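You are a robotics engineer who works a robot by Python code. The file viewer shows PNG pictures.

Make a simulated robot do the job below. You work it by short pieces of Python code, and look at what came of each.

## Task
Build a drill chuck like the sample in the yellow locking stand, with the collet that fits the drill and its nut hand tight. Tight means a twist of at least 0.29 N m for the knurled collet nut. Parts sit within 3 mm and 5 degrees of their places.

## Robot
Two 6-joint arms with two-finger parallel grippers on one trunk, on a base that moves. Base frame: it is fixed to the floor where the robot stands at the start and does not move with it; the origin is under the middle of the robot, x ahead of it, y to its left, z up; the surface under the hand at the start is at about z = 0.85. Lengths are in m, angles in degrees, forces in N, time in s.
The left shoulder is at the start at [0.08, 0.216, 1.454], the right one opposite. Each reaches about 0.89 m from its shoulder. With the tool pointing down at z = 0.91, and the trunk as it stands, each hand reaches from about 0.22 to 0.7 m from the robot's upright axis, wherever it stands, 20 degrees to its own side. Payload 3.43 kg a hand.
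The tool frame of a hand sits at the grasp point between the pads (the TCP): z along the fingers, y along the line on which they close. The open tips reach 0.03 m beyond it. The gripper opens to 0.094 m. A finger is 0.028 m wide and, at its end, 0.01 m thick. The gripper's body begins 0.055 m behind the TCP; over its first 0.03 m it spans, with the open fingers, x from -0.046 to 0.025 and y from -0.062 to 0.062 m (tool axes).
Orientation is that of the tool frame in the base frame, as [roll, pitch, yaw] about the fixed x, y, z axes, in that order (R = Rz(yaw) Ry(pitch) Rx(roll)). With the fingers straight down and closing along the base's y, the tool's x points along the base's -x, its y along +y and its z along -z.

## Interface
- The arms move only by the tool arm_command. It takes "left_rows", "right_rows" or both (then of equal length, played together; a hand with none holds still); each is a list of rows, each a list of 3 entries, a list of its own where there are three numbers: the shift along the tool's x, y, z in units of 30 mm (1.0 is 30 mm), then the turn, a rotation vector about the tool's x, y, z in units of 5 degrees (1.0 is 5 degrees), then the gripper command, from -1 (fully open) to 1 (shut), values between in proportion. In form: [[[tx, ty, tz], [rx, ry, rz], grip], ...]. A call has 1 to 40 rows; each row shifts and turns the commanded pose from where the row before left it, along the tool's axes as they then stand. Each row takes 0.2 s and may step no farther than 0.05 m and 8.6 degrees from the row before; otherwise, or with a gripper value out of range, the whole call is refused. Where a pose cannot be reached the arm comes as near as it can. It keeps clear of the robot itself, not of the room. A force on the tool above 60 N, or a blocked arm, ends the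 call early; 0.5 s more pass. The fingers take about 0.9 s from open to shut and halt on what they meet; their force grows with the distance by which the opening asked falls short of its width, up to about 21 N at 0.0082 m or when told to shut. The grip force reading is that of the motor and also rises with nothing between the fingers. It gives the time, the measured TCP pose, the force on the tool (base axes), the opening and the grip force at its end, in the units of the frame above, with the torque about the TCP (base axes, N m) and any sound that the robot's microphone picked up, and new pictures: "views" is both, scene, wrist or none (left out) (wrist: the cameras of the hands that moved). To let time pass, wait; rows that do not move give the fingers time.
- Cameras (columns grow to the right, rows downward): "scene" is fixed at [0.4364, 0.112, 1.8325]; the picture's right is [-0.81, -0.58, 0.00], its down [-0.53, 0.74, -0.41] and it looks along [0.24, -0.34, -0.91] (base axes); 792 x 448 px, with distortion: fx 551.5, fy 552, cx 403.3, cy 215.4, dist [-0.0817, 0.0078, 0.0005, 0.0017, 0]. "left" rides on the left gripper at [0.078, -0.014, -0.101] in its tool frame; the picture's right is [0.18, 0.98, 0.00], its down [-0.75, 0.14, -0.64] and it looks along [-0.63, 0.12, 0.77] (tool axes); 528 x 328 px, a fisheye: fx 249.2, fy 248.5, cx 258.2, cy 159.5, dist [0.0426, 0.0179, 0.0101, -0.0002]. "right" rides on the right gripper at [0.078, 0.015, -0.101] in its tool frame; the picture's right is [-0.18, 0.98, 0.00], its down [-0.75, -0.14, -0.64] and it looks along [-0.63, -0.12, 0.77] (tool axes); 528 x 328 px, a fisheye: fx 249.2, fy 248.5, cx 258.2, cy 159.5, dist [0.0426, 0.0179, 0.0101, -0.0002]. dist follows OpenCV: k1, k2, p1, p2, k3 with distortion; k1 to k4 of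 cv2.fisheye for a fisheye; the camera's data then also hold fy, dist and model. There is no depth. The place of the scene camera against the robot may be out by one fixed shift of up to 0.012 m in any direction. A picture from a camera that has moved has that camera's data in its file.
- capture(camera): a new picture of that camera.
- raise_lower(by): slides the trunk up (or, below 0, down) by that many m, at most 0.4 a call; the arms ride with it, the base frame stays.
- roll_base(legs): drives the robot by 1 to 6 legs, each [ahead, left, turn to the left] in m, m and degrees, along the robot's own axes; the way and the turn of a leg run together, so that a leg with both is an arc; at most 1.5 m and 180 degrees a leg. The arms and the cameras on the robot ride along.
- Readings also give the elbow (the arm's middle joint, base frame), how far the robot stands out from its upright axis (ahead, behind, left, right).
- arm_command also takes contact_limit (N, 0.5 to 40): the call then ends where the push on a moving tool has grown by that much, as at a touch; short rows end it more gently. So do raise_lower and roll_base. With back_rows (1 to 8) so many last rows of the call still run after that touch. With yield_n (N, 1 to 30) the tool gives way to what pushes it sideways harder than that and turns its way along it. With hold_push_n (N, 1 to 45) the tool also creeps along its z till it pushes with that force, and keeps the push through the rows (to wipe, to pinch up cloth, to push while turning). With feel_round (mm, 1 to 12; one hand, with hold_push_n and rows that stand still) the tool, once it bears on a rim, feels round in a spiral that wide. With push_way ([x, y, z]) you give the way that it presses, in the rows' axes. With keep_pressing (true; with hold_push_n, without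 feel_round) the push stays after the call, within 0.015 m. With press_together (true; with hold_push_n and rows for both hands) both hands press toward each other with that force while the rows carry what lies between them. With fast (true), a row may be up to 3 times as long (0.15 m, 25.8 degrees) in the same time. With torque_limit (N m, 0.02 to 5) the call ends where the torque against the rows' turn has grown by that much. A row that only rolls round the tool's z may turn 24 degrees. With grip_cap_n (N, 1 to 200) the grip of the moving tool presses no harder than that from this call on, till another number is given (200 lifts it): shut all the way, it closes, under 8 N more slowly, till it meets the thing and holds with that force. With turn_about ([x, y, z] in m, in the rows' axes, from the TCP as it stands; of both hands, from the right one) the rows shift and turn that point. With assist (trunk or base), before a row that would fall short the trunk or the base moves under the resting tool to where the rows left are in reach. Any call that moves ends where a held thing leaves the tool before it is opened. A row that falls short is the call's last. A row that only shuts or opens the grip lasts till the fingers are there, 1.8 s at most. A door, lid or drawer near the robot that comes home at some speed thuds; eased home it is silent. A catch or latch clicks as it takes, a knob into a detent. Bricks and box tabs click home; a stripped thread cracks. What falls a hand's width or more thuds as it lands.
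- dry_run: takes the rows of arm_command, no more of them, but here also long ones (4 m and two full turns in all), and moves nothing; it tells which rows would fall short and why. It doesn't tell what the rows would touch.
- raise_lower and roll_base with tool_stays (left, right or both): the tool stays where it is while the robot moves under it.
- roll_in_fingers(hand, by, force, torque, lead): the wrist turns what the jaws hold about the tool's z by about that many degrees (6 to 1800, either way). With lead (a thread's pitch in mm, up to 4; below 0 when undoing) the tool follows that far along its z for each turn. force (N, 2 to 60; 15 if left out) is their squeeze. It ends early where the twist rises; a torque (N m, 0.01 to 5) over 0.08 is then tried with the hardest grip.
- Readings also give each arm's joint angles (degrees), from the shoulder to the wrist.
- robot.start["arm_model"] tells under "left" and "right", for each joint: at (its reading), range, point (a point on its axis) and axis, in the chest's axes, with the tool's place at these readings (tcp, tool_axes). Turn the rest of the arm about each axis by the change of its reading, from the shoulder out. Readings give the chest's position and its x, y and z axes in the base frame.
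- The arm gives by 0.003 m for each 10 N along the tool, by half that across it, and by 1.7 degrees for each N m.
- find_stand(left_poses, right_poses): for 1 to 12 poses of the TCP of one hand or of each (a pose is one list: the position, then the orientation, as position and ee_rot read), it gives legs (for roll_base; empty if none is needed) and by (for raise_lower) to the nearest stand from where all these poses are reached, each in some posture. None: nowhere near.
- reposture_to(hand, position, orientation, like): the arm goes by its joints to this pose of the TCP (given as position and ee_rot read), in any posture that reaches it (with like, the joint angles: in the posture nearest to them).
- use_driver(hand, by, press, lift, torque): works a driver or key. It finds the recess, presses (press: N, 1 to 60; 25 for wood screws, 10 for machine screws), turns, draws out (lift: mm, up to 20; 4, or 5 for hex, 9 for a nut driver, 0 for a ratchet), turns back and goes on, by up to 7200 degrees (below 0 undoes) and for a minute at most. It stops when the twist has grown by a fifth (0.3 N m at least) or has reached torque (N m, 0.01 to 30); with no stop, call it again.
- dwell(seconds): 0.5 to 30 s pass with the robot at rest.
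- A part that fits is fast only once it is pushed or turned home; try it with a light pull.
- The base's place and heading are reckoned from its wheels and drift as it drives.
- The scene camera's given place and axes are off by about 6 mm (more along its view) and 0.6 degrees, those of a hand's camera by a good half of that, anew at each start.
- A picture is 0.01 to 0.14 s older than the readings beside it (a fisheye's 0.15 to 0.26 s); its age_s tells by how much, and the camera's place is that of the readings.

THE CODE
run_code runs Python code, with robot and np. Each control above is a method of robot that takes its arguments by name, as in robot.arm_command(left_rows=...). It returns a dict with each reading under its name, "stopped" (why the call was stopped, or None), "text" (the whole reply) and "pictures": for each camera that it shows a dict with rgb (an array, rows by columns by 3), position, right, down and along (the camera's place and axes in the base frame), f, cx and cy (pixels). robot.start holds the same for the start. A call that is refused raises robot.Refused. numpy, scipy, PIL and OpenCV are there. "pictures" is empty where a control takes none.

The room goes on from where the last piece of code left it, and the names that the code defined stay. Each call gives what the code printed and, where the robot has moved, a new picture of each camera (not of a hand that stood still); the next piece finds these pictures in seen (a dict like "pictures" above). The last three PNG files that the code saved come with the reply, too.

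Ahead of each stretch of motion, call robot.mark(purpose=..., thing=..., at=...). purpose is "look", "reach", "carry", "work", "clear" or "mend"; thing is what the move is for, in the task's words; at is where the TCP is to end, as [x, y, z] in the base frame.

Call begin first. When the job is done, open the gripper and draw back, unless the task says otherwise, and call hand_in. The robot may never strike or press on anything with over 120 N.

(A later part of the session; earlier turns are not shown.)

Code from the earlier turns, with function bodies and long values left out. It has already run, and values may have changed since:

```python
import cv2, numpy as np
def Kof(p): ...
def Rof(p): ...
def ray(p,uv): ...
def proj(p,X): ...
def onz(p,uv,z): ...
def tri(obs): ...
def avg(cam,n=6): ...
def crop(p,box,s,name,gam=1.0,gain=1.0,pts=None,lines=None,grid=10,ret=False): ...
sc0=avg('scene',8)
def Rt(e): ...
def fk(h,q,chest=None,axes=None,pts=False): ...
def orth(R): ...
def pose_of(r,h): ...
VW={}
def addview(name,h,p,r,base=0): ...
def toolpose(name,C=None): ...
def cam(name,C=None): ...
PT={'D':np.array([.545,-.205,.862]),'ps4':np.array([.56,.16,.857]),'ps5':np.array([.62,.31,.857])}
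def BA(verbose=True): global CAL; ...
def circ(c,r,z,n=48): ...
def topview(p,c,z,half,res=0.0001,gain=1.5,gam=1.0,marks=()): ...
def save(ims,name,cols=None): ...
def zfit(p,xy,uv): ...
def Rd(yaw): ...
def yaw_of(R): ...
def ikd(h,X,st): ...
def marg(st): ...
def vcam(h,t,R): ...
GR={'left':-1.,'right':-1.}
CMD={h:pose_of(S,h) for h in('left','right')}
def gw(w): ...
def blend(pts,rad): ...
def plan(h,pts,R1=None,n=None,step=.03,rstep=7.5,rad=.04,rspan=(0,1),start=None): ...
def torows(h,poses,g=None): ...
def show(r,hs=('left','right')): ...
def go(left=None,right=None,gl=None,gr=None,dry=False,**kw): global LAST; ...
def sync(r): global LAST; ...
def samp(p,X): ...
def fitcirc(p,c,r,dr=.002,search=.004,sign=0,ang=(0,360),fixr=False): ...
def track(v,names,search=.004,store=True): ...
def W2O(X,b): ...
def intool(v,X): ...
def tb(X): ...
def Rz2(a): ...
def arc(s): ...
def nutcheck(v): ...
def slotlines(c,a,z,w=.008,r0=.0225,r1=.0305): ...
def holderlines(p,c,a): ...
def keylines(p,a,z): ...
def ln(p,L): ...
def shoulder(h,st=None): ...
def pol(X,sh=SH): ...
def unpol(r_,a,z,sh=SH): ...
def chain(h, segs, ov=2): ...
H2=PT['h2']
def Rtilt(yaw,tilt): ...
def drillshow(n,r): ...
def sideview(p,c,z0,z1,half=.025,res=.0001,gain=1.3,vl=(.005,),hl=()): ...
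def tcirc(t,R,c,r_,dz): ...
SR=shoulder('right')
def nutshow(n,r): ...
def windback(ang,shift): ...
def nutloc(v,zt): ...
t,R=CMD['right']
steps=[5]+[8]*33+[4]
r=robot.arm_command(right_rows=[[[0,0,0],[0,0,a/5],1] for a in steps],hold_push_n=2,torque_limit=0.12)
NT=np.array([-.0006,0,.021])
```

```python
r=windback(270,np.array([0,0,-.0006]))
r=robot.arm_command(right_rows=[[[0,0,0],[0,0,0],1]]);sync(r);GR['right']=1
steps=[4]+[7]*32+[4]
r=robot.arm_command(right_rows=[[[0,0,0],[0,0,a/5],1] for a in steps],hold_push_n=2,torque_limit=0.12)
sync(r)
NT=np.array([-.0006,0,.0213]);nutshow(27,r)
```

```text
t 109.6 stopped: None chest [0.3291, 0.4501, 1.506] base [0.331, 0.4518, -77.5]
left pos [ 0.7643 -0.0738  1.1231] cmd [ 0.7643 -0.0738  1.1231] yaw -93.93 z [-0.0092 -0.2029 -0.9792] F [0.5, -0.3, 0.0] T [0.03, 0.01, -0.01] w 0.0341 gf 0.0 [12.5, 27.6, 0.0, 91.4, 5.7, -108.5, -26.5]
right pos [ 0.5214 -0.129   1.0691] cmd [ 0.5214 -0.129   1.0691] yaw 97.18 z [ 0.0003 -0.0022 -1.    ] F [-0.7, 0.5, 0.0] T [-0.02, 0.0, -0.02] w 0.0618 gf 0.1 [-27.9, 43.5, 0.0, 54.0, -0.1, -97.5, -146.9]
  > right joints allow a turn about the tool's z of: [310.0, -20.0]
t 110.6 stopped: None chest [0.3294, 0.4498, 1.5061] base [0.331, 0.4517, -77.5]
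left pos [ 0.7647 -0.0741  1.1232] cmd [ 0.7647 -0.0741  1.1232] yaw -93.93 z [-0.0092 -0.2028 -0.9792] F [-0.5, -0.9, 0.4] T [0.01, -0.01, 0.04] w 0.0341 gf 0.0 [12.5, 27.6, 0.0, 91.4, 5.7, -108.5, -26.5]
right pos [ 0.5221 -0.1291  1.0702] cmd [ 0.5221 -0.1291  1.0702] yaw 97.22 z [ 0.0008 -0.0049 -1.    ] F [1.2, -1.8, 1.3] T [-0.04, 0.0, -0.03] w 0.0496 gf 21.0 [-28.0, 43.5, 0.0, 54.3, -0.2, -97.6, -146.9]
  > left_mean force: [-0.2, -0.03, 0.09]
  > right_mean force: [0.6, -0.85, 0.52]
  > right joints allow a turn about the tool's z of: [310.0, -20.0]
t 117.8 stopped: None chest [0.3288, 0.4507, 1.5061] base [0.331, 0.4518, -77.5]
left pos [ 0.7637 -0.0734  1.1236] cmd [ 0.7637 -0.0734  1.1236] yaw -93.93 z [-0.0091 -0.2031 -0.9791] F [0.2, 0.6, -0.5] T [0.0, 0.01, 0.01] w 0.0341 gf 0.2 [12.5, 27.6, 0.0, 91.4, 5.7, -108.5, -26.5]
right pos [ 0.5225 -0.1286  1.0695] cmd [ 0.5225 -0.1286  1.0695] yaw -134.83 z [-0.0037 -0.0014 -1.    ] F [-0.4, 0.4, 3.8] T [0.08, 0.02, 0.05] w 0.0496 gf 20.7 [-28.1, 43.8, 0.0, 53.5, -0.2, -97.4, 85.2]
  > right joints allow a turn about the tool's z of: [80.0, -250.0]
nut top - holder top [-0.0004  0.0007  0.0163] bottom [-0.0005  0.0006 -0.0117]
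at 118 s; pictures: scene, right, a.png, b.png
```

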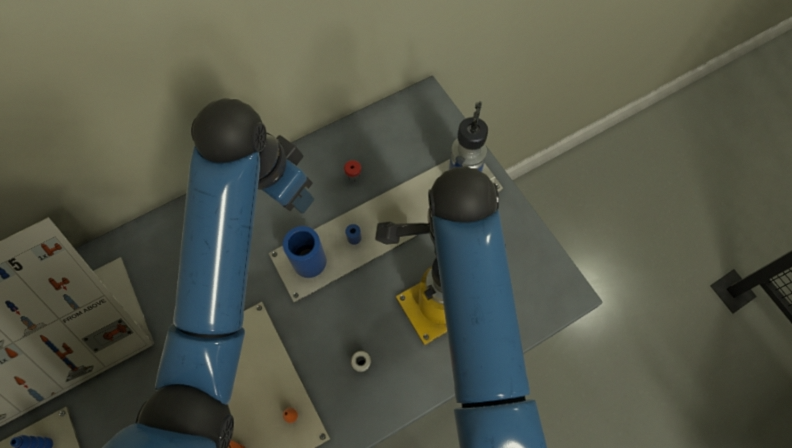

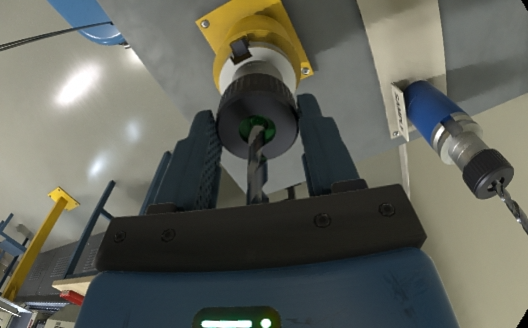

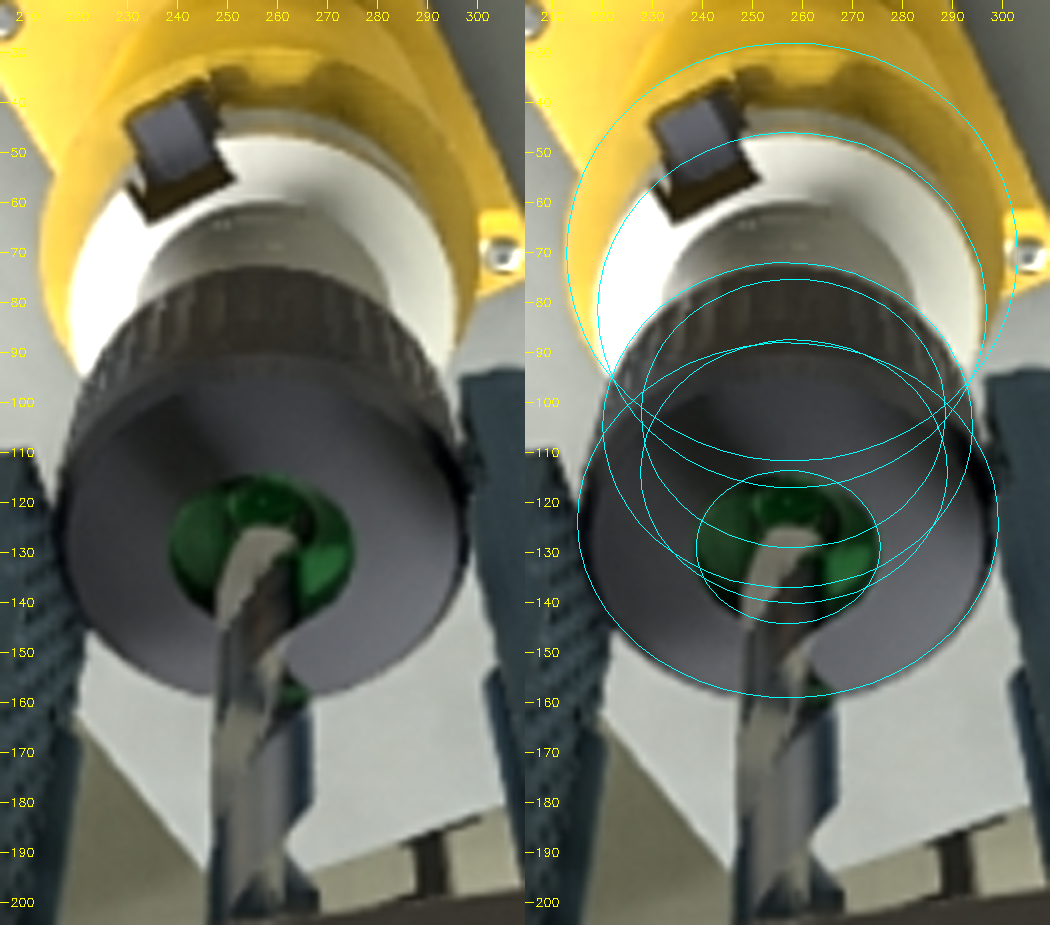

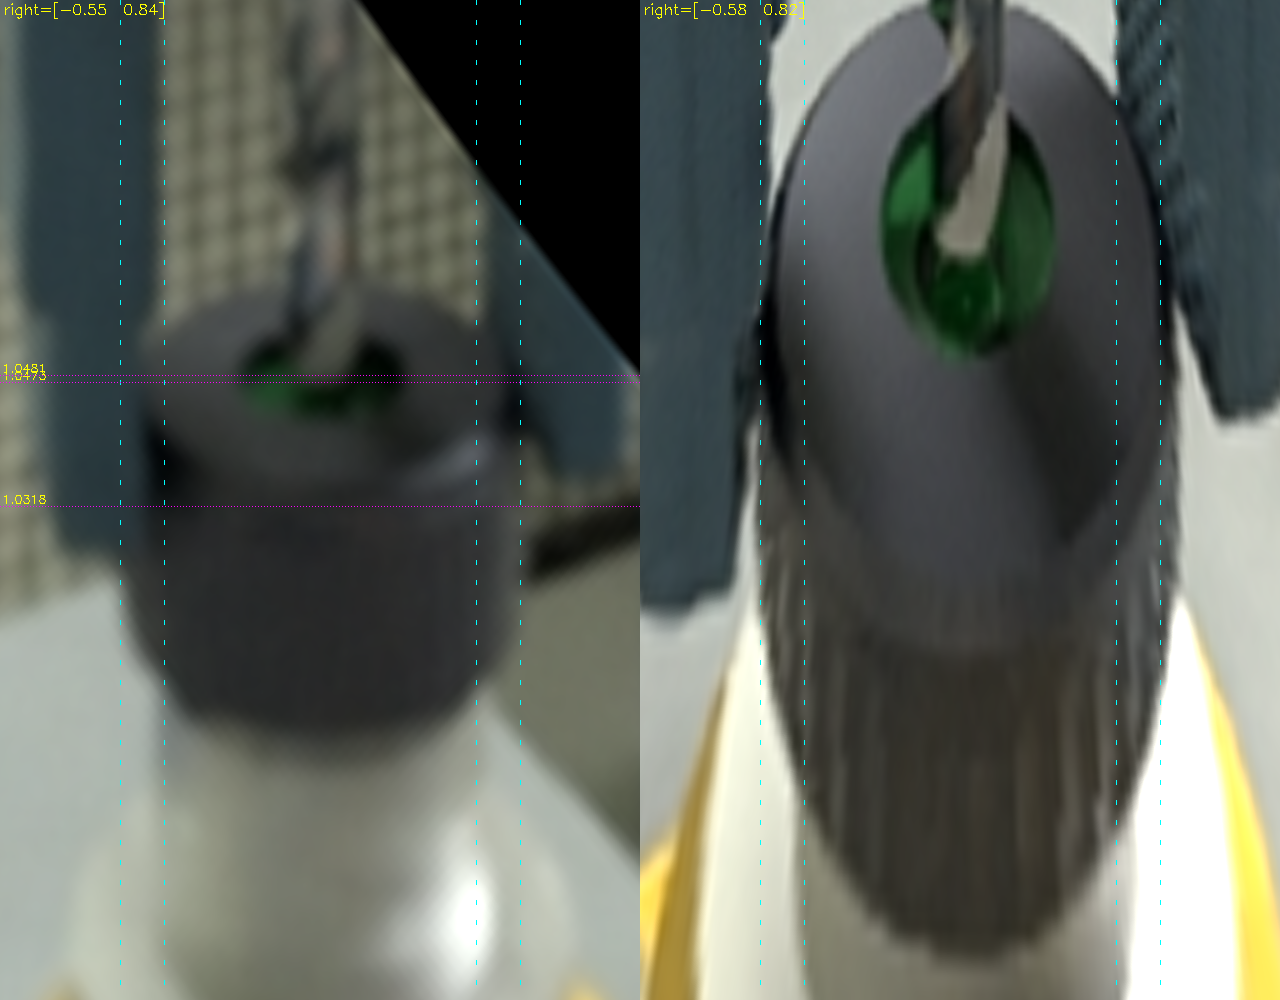

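```python
steps=[4]+[7]*10+[3]
r=robot.arm_command(right_rows=[[[0,0,0],[0,0,a/5],1] for a in steps],hold_push_n=2,torque_limit=0.10)
sync(r)
if r['stopped'] is None and abs(r['right_wrist_torque'][2])<.13:
    r=windback(300,np.array([0,0,-.0008]))
    r=robot.arm_command(right_rows=[[[0,0,0],[0,0,0],1]]);sync(r);GR['right']=1
    steps=[4]+[7]*38+[4]
    r=robot.arm_command(right_rows=[[[0,0,0],[0,0,a/5],1] for a in steps],hold_push_n=2,torque_limit=0.12)
    sync(r)
nutshow(28,r)
```

```text
t 120.5 stopped: None chest [0.3294, 0.4497, 1.506] base [0.331, 0.4517, -77.5]
left pos [ 0.7645 -0.074   1.1235] cmd [ 0.7645 -0.074   1.1235] yaw -93.98 z [-0.0094 -0.2027 -0.9792] F [0.0, -0.7, -0.1] T [0.02, 0.01, -0.01] w 0.0341 gf 0.0 [12.5, 27.6, 0.0, 91.4, 5.7, -108.5, -26.5]
right pos [ 0.5218 -0.1286  1.0683] cmd [ 0.5218 -0.1286  1.0683] yaw 148.19 z [ 0.0007 -0.0018 -1.    ] F [0.7, -2.3, 1.6] T [0.01, 0.05, 0.03] w 0.0496 gf 21.0 [-28.0, 43.5, 0.0, 54.0, 0.0, -97.4, 162.2]
  > right joints allow a turn about the tool's z of: [10.0, -330.0]
t 124.6 stopped: None chest [0.3291, 0.4501, 1.506] base [0.331, 0.4518, -77.5]
left pos [ 0.7643 -0.0737  1.1238] cmd [ 0.7643 -0.0737  1.1238] yaw -93.93 z [-0.0101 -0.2037 -0.979 ] F [-0.2, -1.0, 0.1] T [0.02, -0.01, -0.03] w 0.0341 gf 0.0 [12.5, 27.6, 0.0, 91.4, 5.7, -108.5, -26.5]
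right pos [ 0.521  -0.1288  1.0691] cmd [ 0.521  -0.1288  1.0691] yaw 88.04 z [ 0.0054 -0.004  -1.    ] F [0.0, -0.5, 0.2] T [-0.01, 0.0, -0.02] w 0.0616 gf 0.1 [-27.9, 43.2, 0.0, 54.6, 0.1, -97.4, -137.8]
  > right joints allow a turn about the tool's z of: [310.0, -30.0]
t 125.9 stopped: None chest [0.329, 0.4503, 1.5061] base [0.331, 0.4518, -77.5]
left pos [ 0.7643 -0.0736  1.124 ] cmd [ 0.7643 -0.0736  1.124 ] yaw -93.93 z [-0.01   -0.2037 -0.979 ] F [0.3, -0.5, -0.1] T [-0.01, 0.01, 0.0] w 0.0341 gf 0.0 [12.5, 27.6, 0.0, 91.4, 5.7, -108.5, -26.5]
right pos [ 0.5212 -0.129   1.0695] cmd [ 0.5212 -0.129   1.0695] yaw 87.99 z [ 0.0049 -0.0025 -1.    ] F [-0.2, 1.0, 1.3] T [-0.02, -0.01, 0.0] w 0.0497 gf 20.7 [-27.9, 43.4, 0.0, 54.3, 0.1, -97.4, -137.8]
  > left_mean force: [0.06, -0.21, -0.07]
  > right_mean force: [-0.3, 0.39, 0.31]
  > right joints allow a turn about the tool's z of: [310.0, -30.0]
t 134.3 stopped: stopped in row 40 (right hand): the torque grew by the amount asked; the commanded pose is now the measured one chest [0.3291, 0.4503, 1.506] base [0.331, 0.4518, -77.5]
left pos [ 0.7643 -0.0736  1.1239] cmd [ 0.7643 -0.0736  1.1239] yaw -93.93 z [-0.0101 -0.2038 -0.979 ] F [-0.4, -1.0, 0.4] T [-0.01, 0.0, 0.01] w 0.0341 gf 0.0 [12.5, 27.6, 0.0, 91.4, 5.7, -108.5, -26.5]
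right pos [ 0.5215 -0.129   1.0677] cmd [ 0.5215 -0.129   1.0677] yaw -176.57 z [ 0.0008 -0.0022 -1.    ] F [-0.8, 0.7, 1.5] T [-0.11, -0.05, -0.14] w 0.0493 gf 20.4 [-28.0, 43.5, 0.0, 53.8, -0.1, -97.2, 127.0]
  > right joints allow a turn about the tool's z of: [40.0, -290.0]
  > stopped in row 40 (right hand): the torque grew by the amount asked; the commanded pose is now the measured one
nut top - holder top [-0.0012  0.0009  0.015 ] bottom [-0.0012  0.0008 -0.013 ]
at 134 s; pictures: scene, right, a.png, b.png
```

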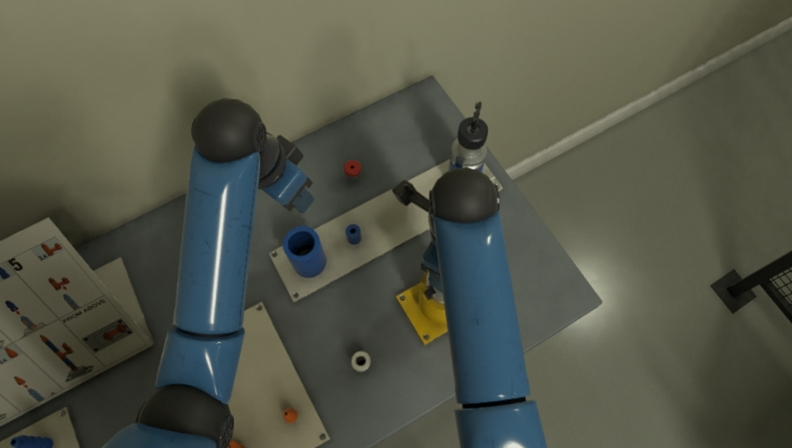

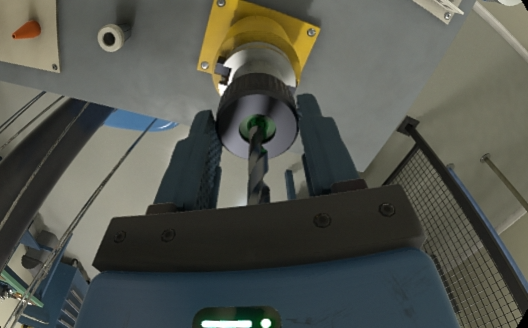

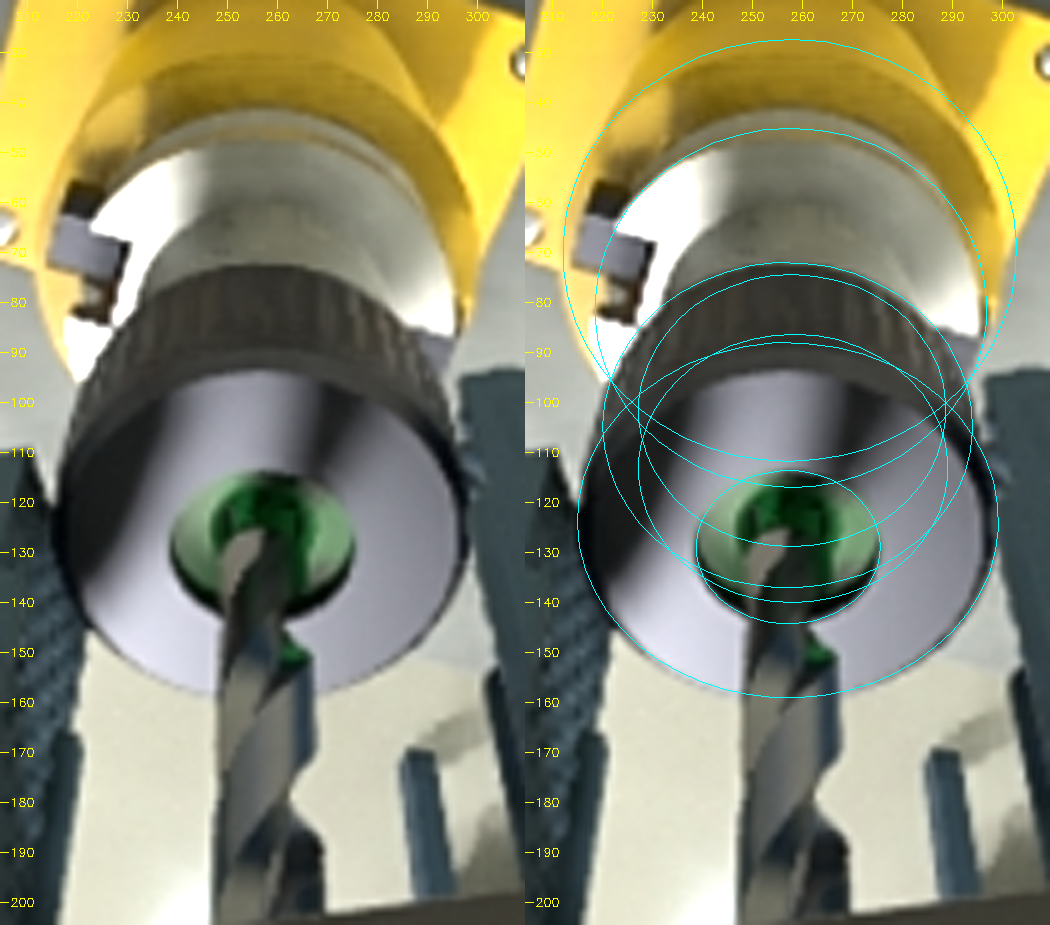

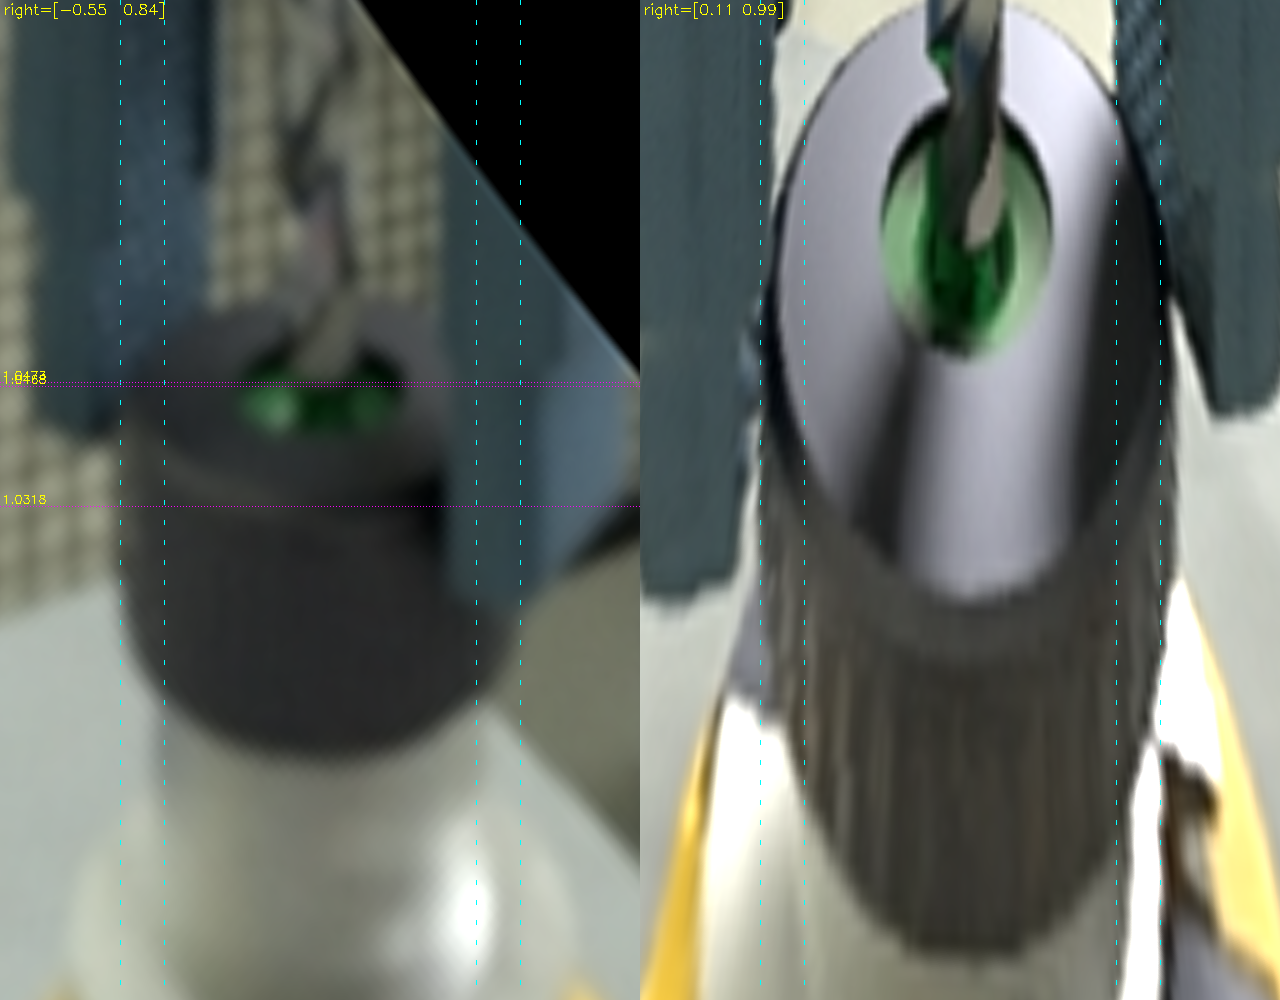

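```python
robot.mark(purpose='work',thing='knurled collet nut',at=[H2[0],H2[1],1.0677])
r=robot.arm_command(right_rows=[[[0,0,0],[0,0,1.5/5],1]]*25,torque_limit=0.56)
sync(r)
nutshow(29,r)
save([crop(VW[v]['p'],(205,40,310,170),7,'',gain=1.8,ret=True) for v in('R28','R29')],'c.png')
```

```text
t 142.8 stopped: None chest [0.329, 0.4501, 1.5061] base [0.331, 0.4518, -77.5]
left pos [ 0.7642 -0.0737  1.1239] cmd [ 0.7642 -0.0737  1.1239] yaw -93.93 z [-0.0101 -0.2037 -0.979 ] F [0.3, -0.4, 0.0] T [0.01, -0.02, -0.01] w 0.0341 gf 0.1 [12.5, 27.6, 0.0, 91.4, 5.7, -108.5, -26.5]
right pos [ 0.5222 -0.1288  1.0681] cmd [ 0.5222 -0.1288  1.0681] yaw 147.08 z [-0.0013 -0.0016 -1.    ] F [-0.1, 1.0, 1.3] T [0.01, 0.01, 0.34] w 0.05 gf 21.1 [-28.0, 43.5, 0.0, 53.9, -0.1, -97.3, 163.2]
  > right joints allow a turn about the tool's z of: [0.0, -330.0]
nut top - holder top [-0.0004  0.0014  0.0152] bottom [-0.0005  0.0014 -0.0128]
at 143 s; pictures: scene, right, a.png, b.png, c.png
```

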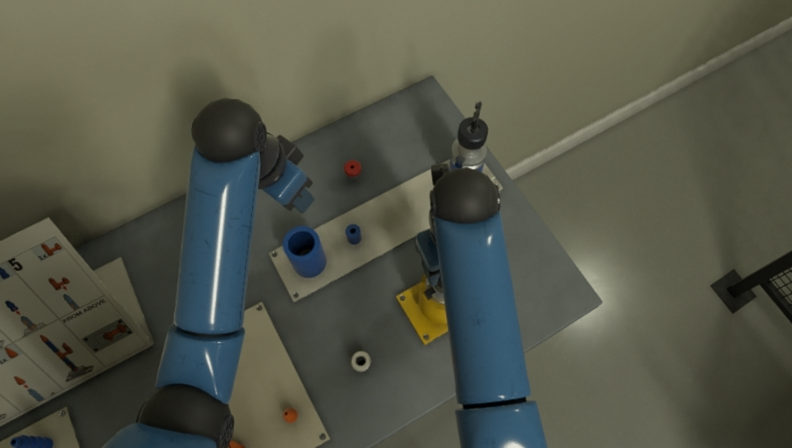

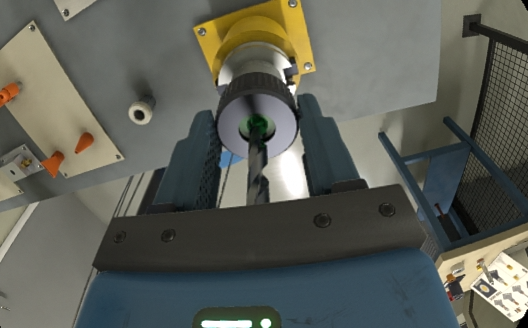

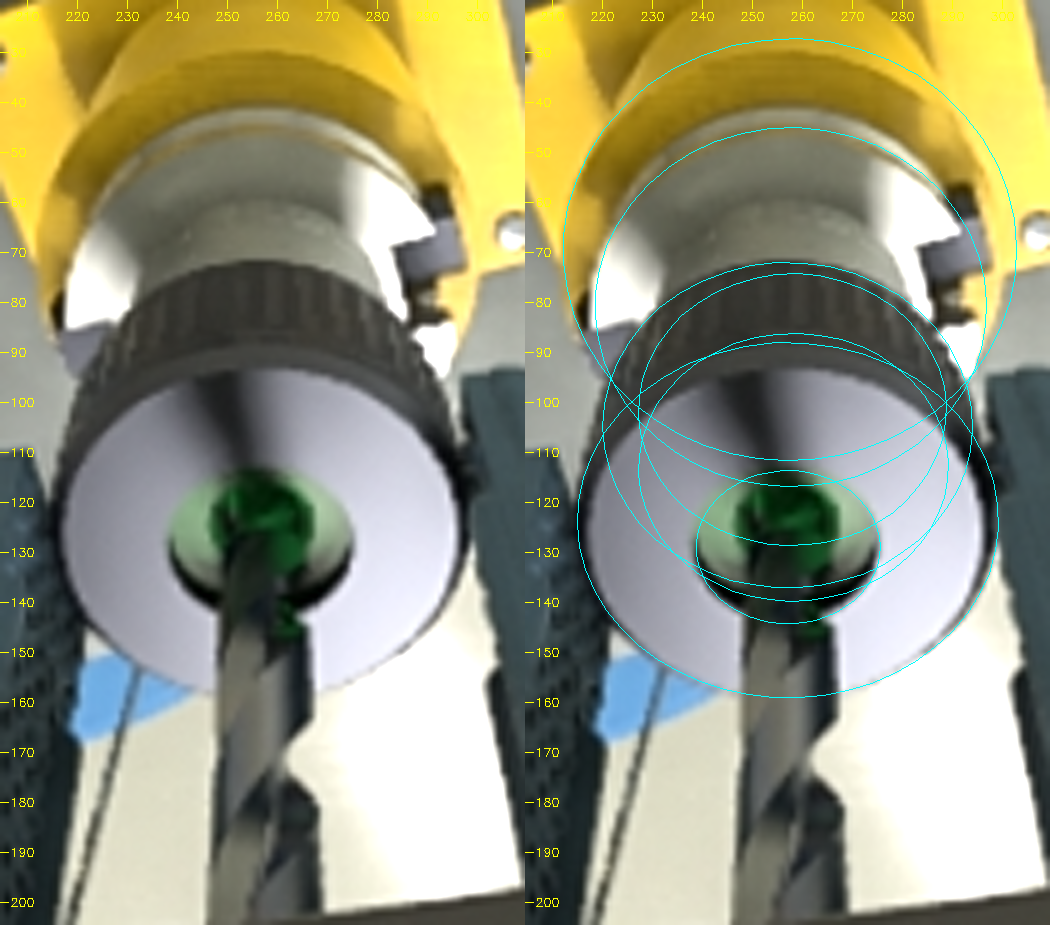

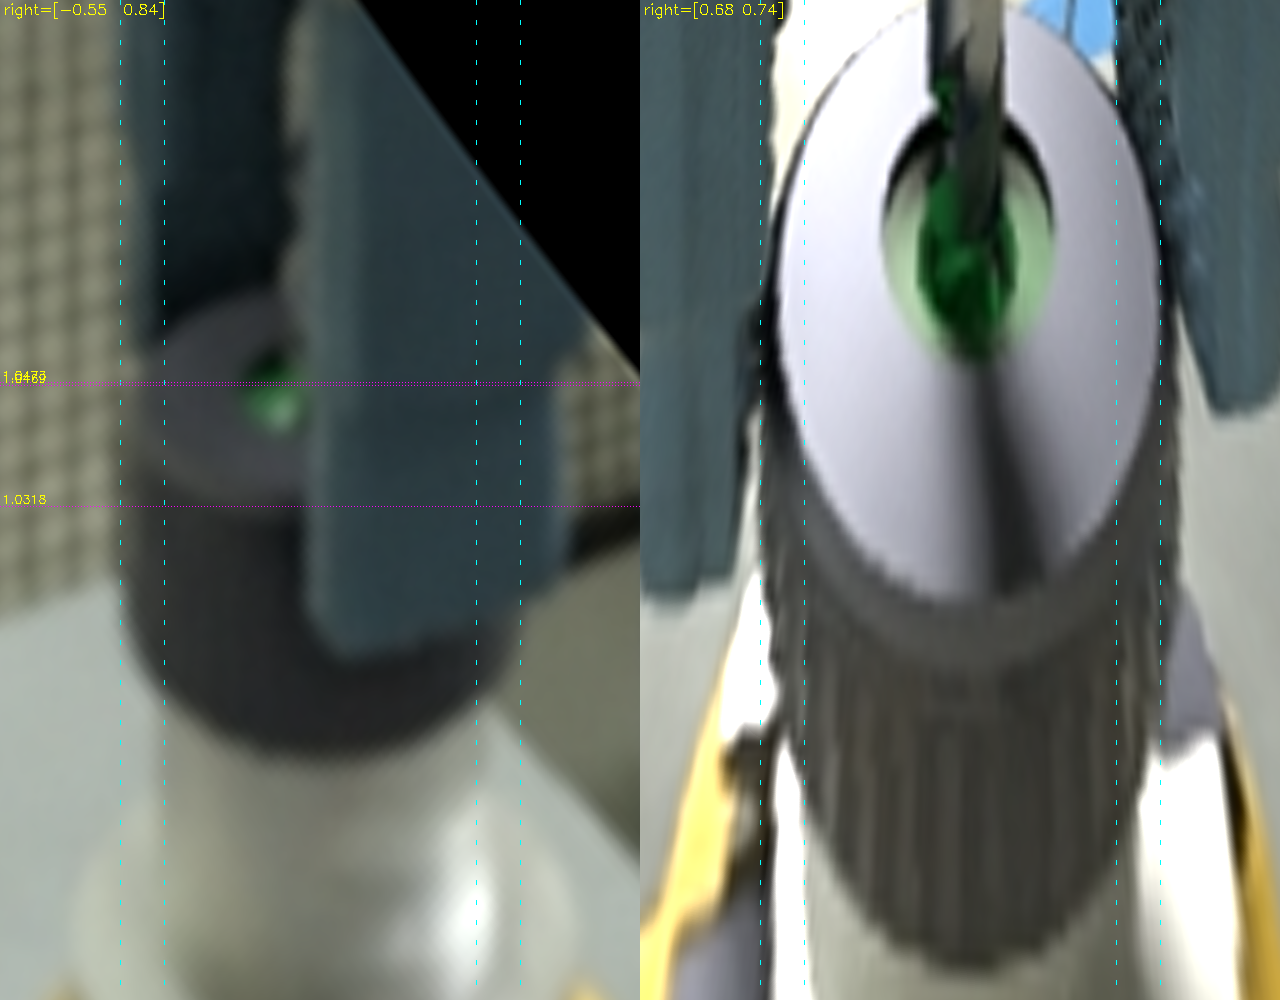

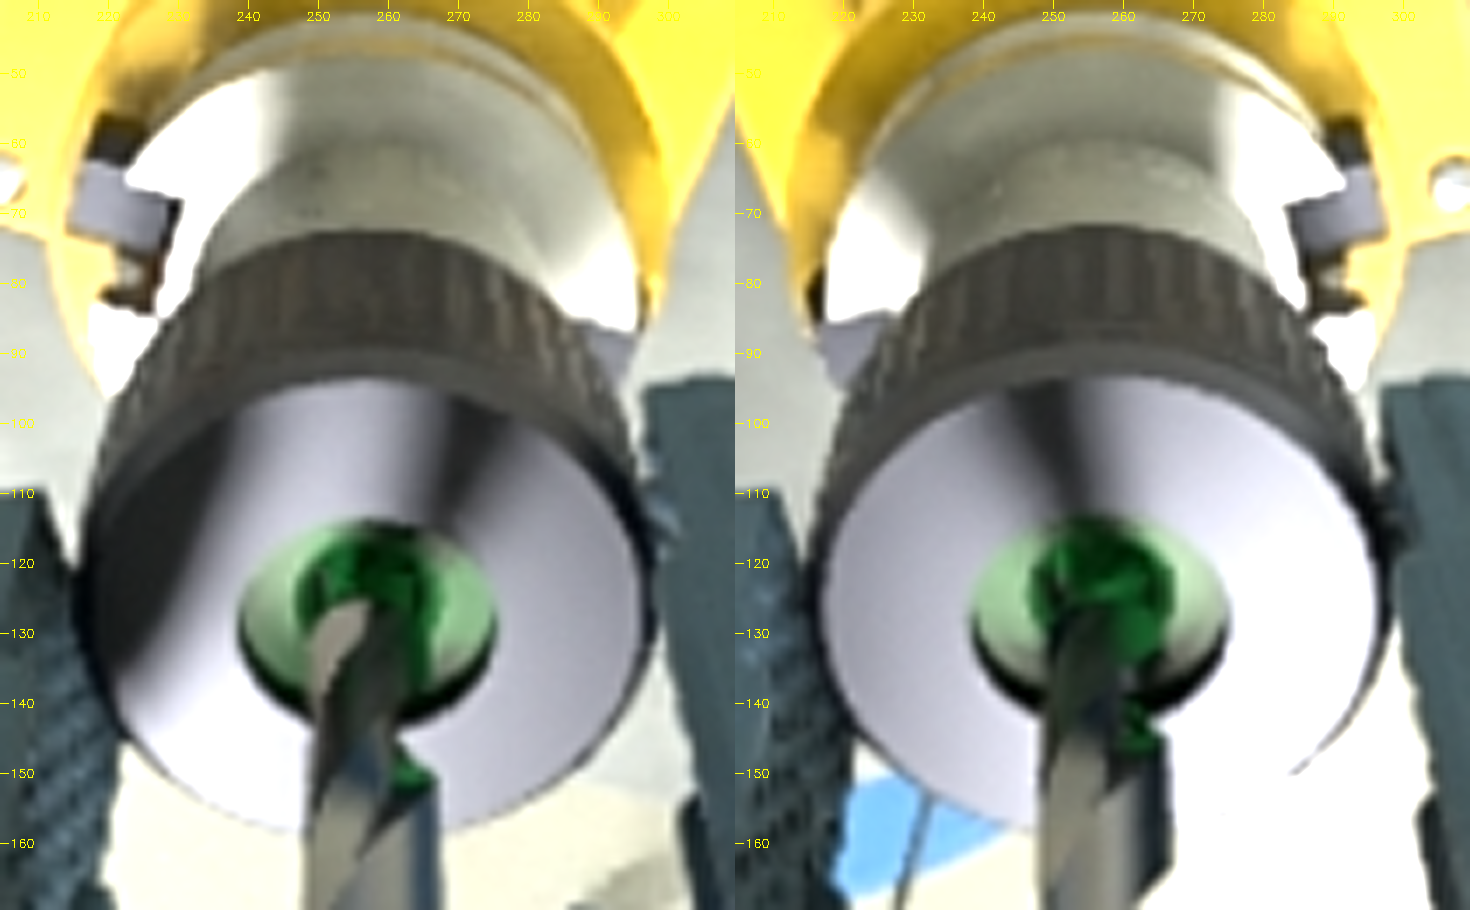

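```python
r=windback(45,np.zeros(3))
r=robot.arm_command(right_rows=[[[0,0,0],[0,0,0],1]]);sync(r);GR['right']=1
addview('R30','right',avg('right',6),r,2)
r=robot.arm_command(right_rows=[[[0,0,0],[0,0,2/5],1]]*14,torque_limit=0.62)
sync(r)
addview('R31','right',avg('right',6),r,2)
save([crop(VW[v]['p'],(205,40,310,170),7,'',gain=1.8,ret=True) for v in('R30','R31')],'a.png')
def knurl(v):
    p=cam(v);t,R=toolpose(v);a=np.radians(np.linspace(-70,90,1280));z=np.linspace(.026,.006,100)
    A,Z=np.meshgrid(a,z);X=np.stack([NT[0]+.025*np.cos(A),.025*np.sin(A),NT[2]+Z],-1)@R.T+t
    return np.clip(samp(p,X)*3.5,0,255).astype(np.uint8)
save([knurl(v) for v in('R28','R29','R30','R31')],'b.png',1)
```

```text
t 144.6 stopped: None chest [0.3291, 0.4502, 1.5061] base [0.331, 0.4518, -77.5]
left pos [ 0.7643 -0.0737  1.1239] cmd [ 0.7643 -0.0737  1.1239] yaw -93.93 z [-0.0101 -0.2037 -0.979 ] F [-0.7, 1.2, 0.1] T [0.01, 0.01, 0.01] w 0.0341 gf 0.1 [12.5, 27.6, 0.0, 91.4, 5.7, -108.5, -26.5]
right pos [ 0.5221 -0.1293  1.0676] cmd [ 0.5221 -0.1293  1.0676] yaw -168.42 z [ 0.     -0.0022 -1.    ] F [0.5, 0.0, 1.6] T [-0.01, 0.03, 0.03] w 0.0616 gf 0.0 [-28.0, 43.6, 0.0, 53.7, -0.1, -97.2, 118.8]
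  > right joints allow a turn about the tool's z of: [50.0, -290.0]
t 145.7 stopped: None chest [0.3289, 0.4504, 1.5061] base [0.331, 0.4518, -77.5]
left pos [ 0.7642 -0.0735  1.124 ] cmd [ 0.7642 -0.0735  1.124 ] yaw -93.93 z [-0.01   -0.2038 -0.979 ] F [0.0, 0.1, 0.0] T [0.02, -0.01, 0.01] w 0.0341 gf 0.0 [12.5, 27.6, 0.0, 91.4, 5.7, -108.5, -26.5]
right pos [ 0.5221 -0.1292  1.0676] cmd [ 0.5221 -0.1292  1.0676] yaw -168.47 z [-0.0014 -0.0018 -1.    ] F [-0.7, 0.6, 0.3] T [0.12, 0.01, 0.03] w 0.0496 gf 21.2 [-28.0, 43.7, 0.0, 53.5, -0.1, -97.2, 118.9]
  > left_mean force: [-0.15, -0.16, 0.05]
  > right_mean force: [-0.61, 0.38, 1.01]
  > right joints allow a turn about the tool's z of: [50.0, -290.0]
t 150.3 stopped: None chest [0.329, 0.4502, 1.5061] base [0.331, 0.4518, -77.5]
left pos [ 0.7643 -0.0736  1.1239] cmd [ 0.7643 -0.0736  1.1239] yaw -93.93 z [-0.0101 -0.2037 -0.979 ] F [0.1, 0.5, 0.5] T [-0.02, -0.03, 0.02] w 0.0341 gf 0.0 [12.5, 27.6, 0.0, 91.4, 5.7, -108.5, -26.5]
right pos [ 0.5224 -0.1293  1.0677] cmd [ 0.5224 -0.1293  1.0677] yaw 164.29 z [ 0.0028 -0.0042 -1.    ] F [-0.4, 0.2, 1.1] T [0.04, 0.02, 0.45] w 0.0496 gf 21.1 [-28.0, 43.5, 0.0, 53.9, 0.0, -97.1, 146.1]
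  > right joints allow a turn about the tool's z of: [20.0, -320.0]
at 150 s; pictures: scene, right, a.png, b.png
```

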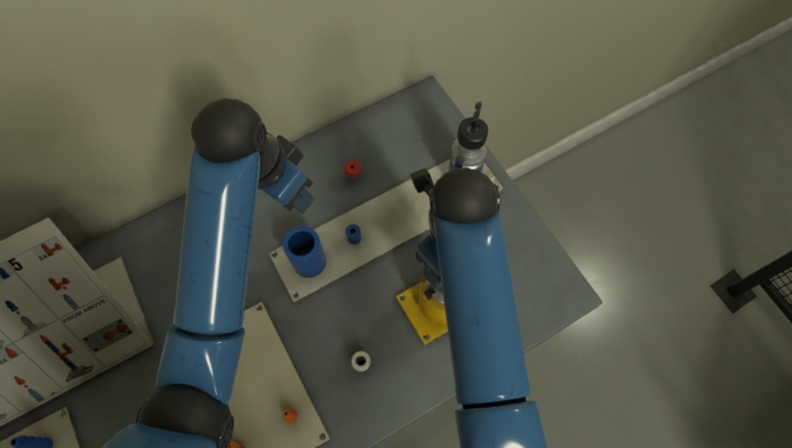

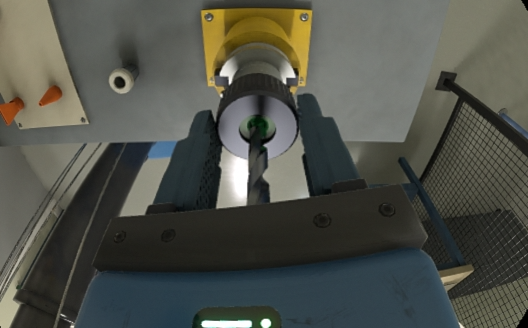

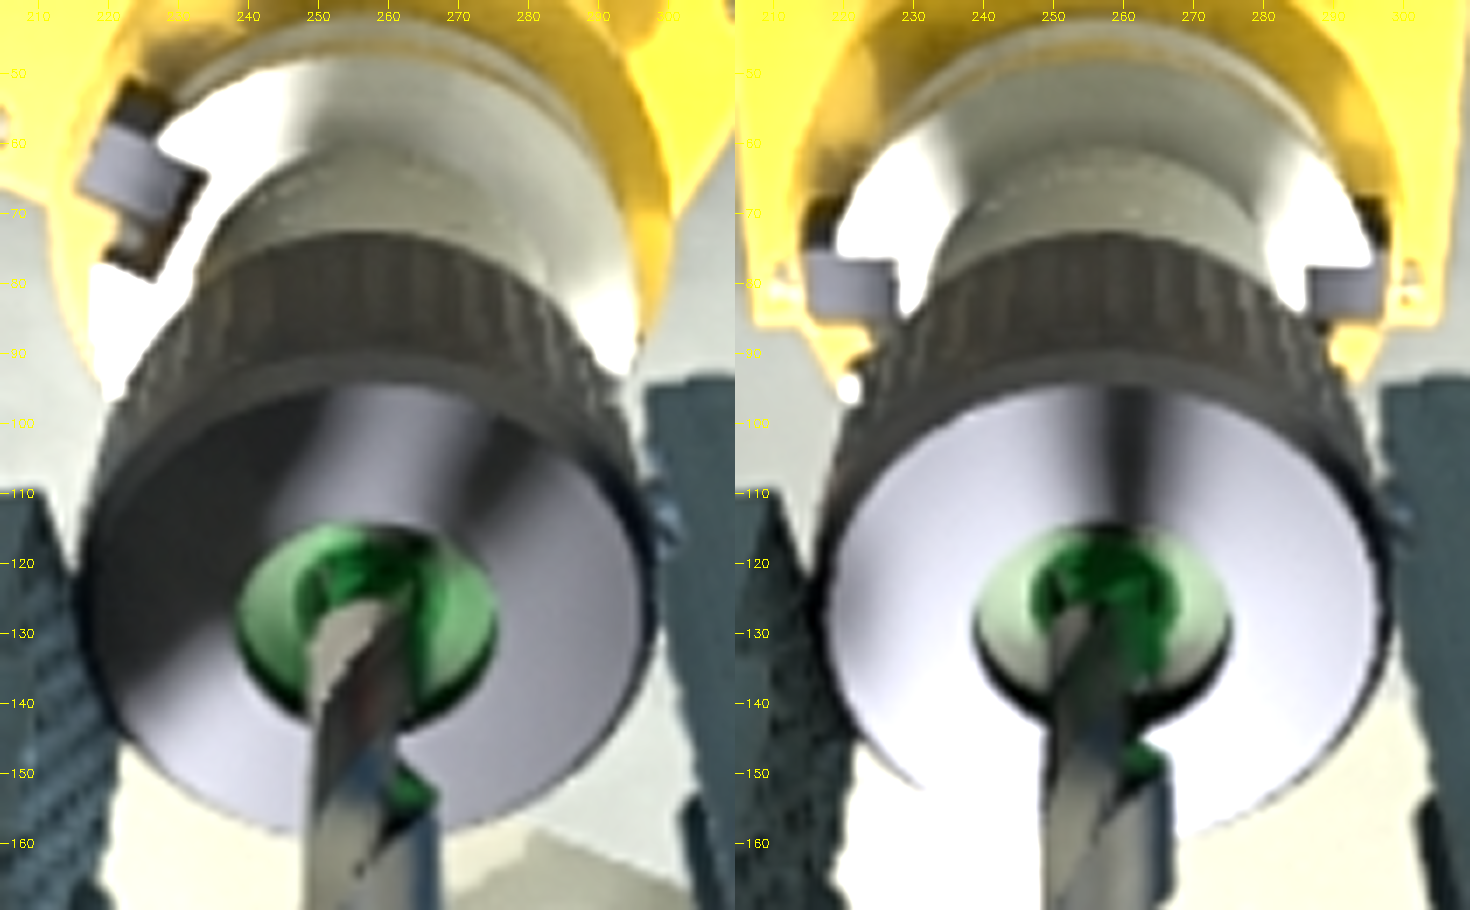

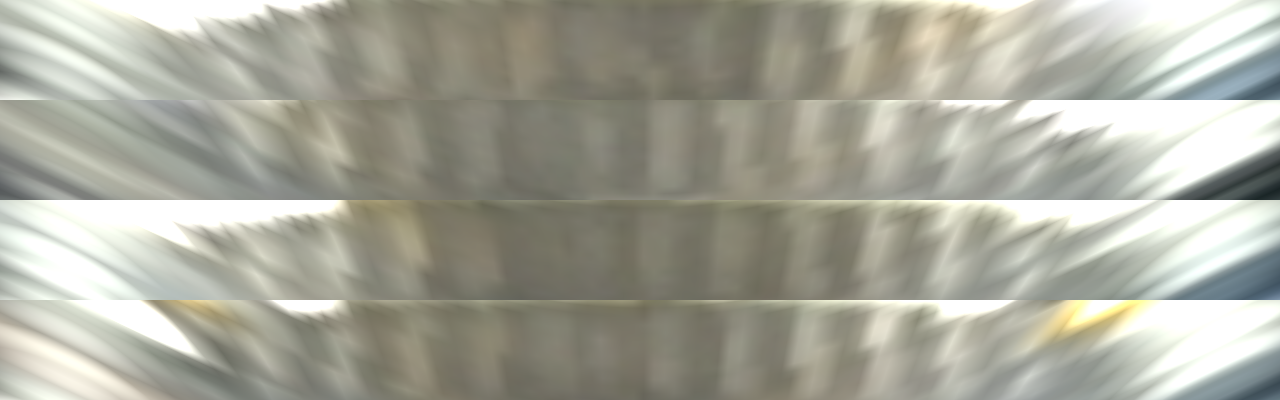

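```python
t,R=CMD['right'];rr,ar=pol(t,SR);end=unpol(rr,ar-15,1.168,SR)
robot.mark(purpose='clear',thing='knurled collet nut',at=end.tolist())
pp=[CMD['right']]+chain('right',[([[t[0],t[1],1.17]],None,dict(step=.022)),([end],None,dict(step=.03))],ov=1)
r=go(left=[CMD['left']]*len(pp),right=pp,gl=-1,gr=-1)
addview('L32','left',avg('left',6),r,2);addview('R32','right',avg('right',6),r,2)
sF=cam('sc');sF['rgb']=avg('scene',6)['rgb']
save([crop(sc0,(210,80,530,390),2.4,'',gain=1.5,ret=True,grid=0),crop(sF,(210,80,530,390),2.4,'',gain=1.5,ret=True,grid=0)],'a.png')
pL=cam('L20');pL['rgb']=VW['L32']['p']['rgb'];SA=PT['sample'];dz=H2[2]-PT['holder'][2]
save([sideview(pL,H2,.93,1.13,half=.045,res=.0002,vl=(.005,.025),hl=(1.046,1.1215),gain=1.6),sideview(cam('R1'),SA,.93-dz,1.13-dz,half=.045,res=.0002,vl=(.005,.025),hl=(1.046-dz,1.1215-dz),gain=1.6),sideview(sF,H2,.93,1.13,half=.045,res=.0002,vl=(.005,.025),hl=(1.046,1.1215),gain=1.6)],'b.png')
```

```text
t 154.4 stopped: None chest [0.3293, 0.4501, 1.506] base [0.331, 0.4518, -77.5]
left pos [ 0.7644 -0.0735  1.1238] cmd [ 0.7643 -0.0736  1.1239] yaw -93.93 z [-0.0096 -0.2021 -0.9793] F [0.2, -0.2, 0.4] T [-0.01, 0.02, 0.02] w 0.0938 gf 0.0 [12.5, 27.6, 0.0, 91.4, 5.7, -108.6, -26.5]
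right pos [ 0.3916 -0.212   1.1693] cmd [ 0.3919 -0.2135  1.168 ] yaw 163.30 z [ 0.0031 -0.0034 -1.    ] F [-0.2, 0.5, 0.6] T [0.03, -0.03, 0.03] w 0.0935 gf 0.1 [-13.0, 46.3, 0.0, 67.0, 0.1, -113.0, 132.1]
  > left joints allow a turn about the tool's z of: [140.0, -190.0]
  > right joints allow a turn about the tool's z of: [40.0, -300.0]
at 154 s; pictures: scene, right, left, a.png, b.png
```

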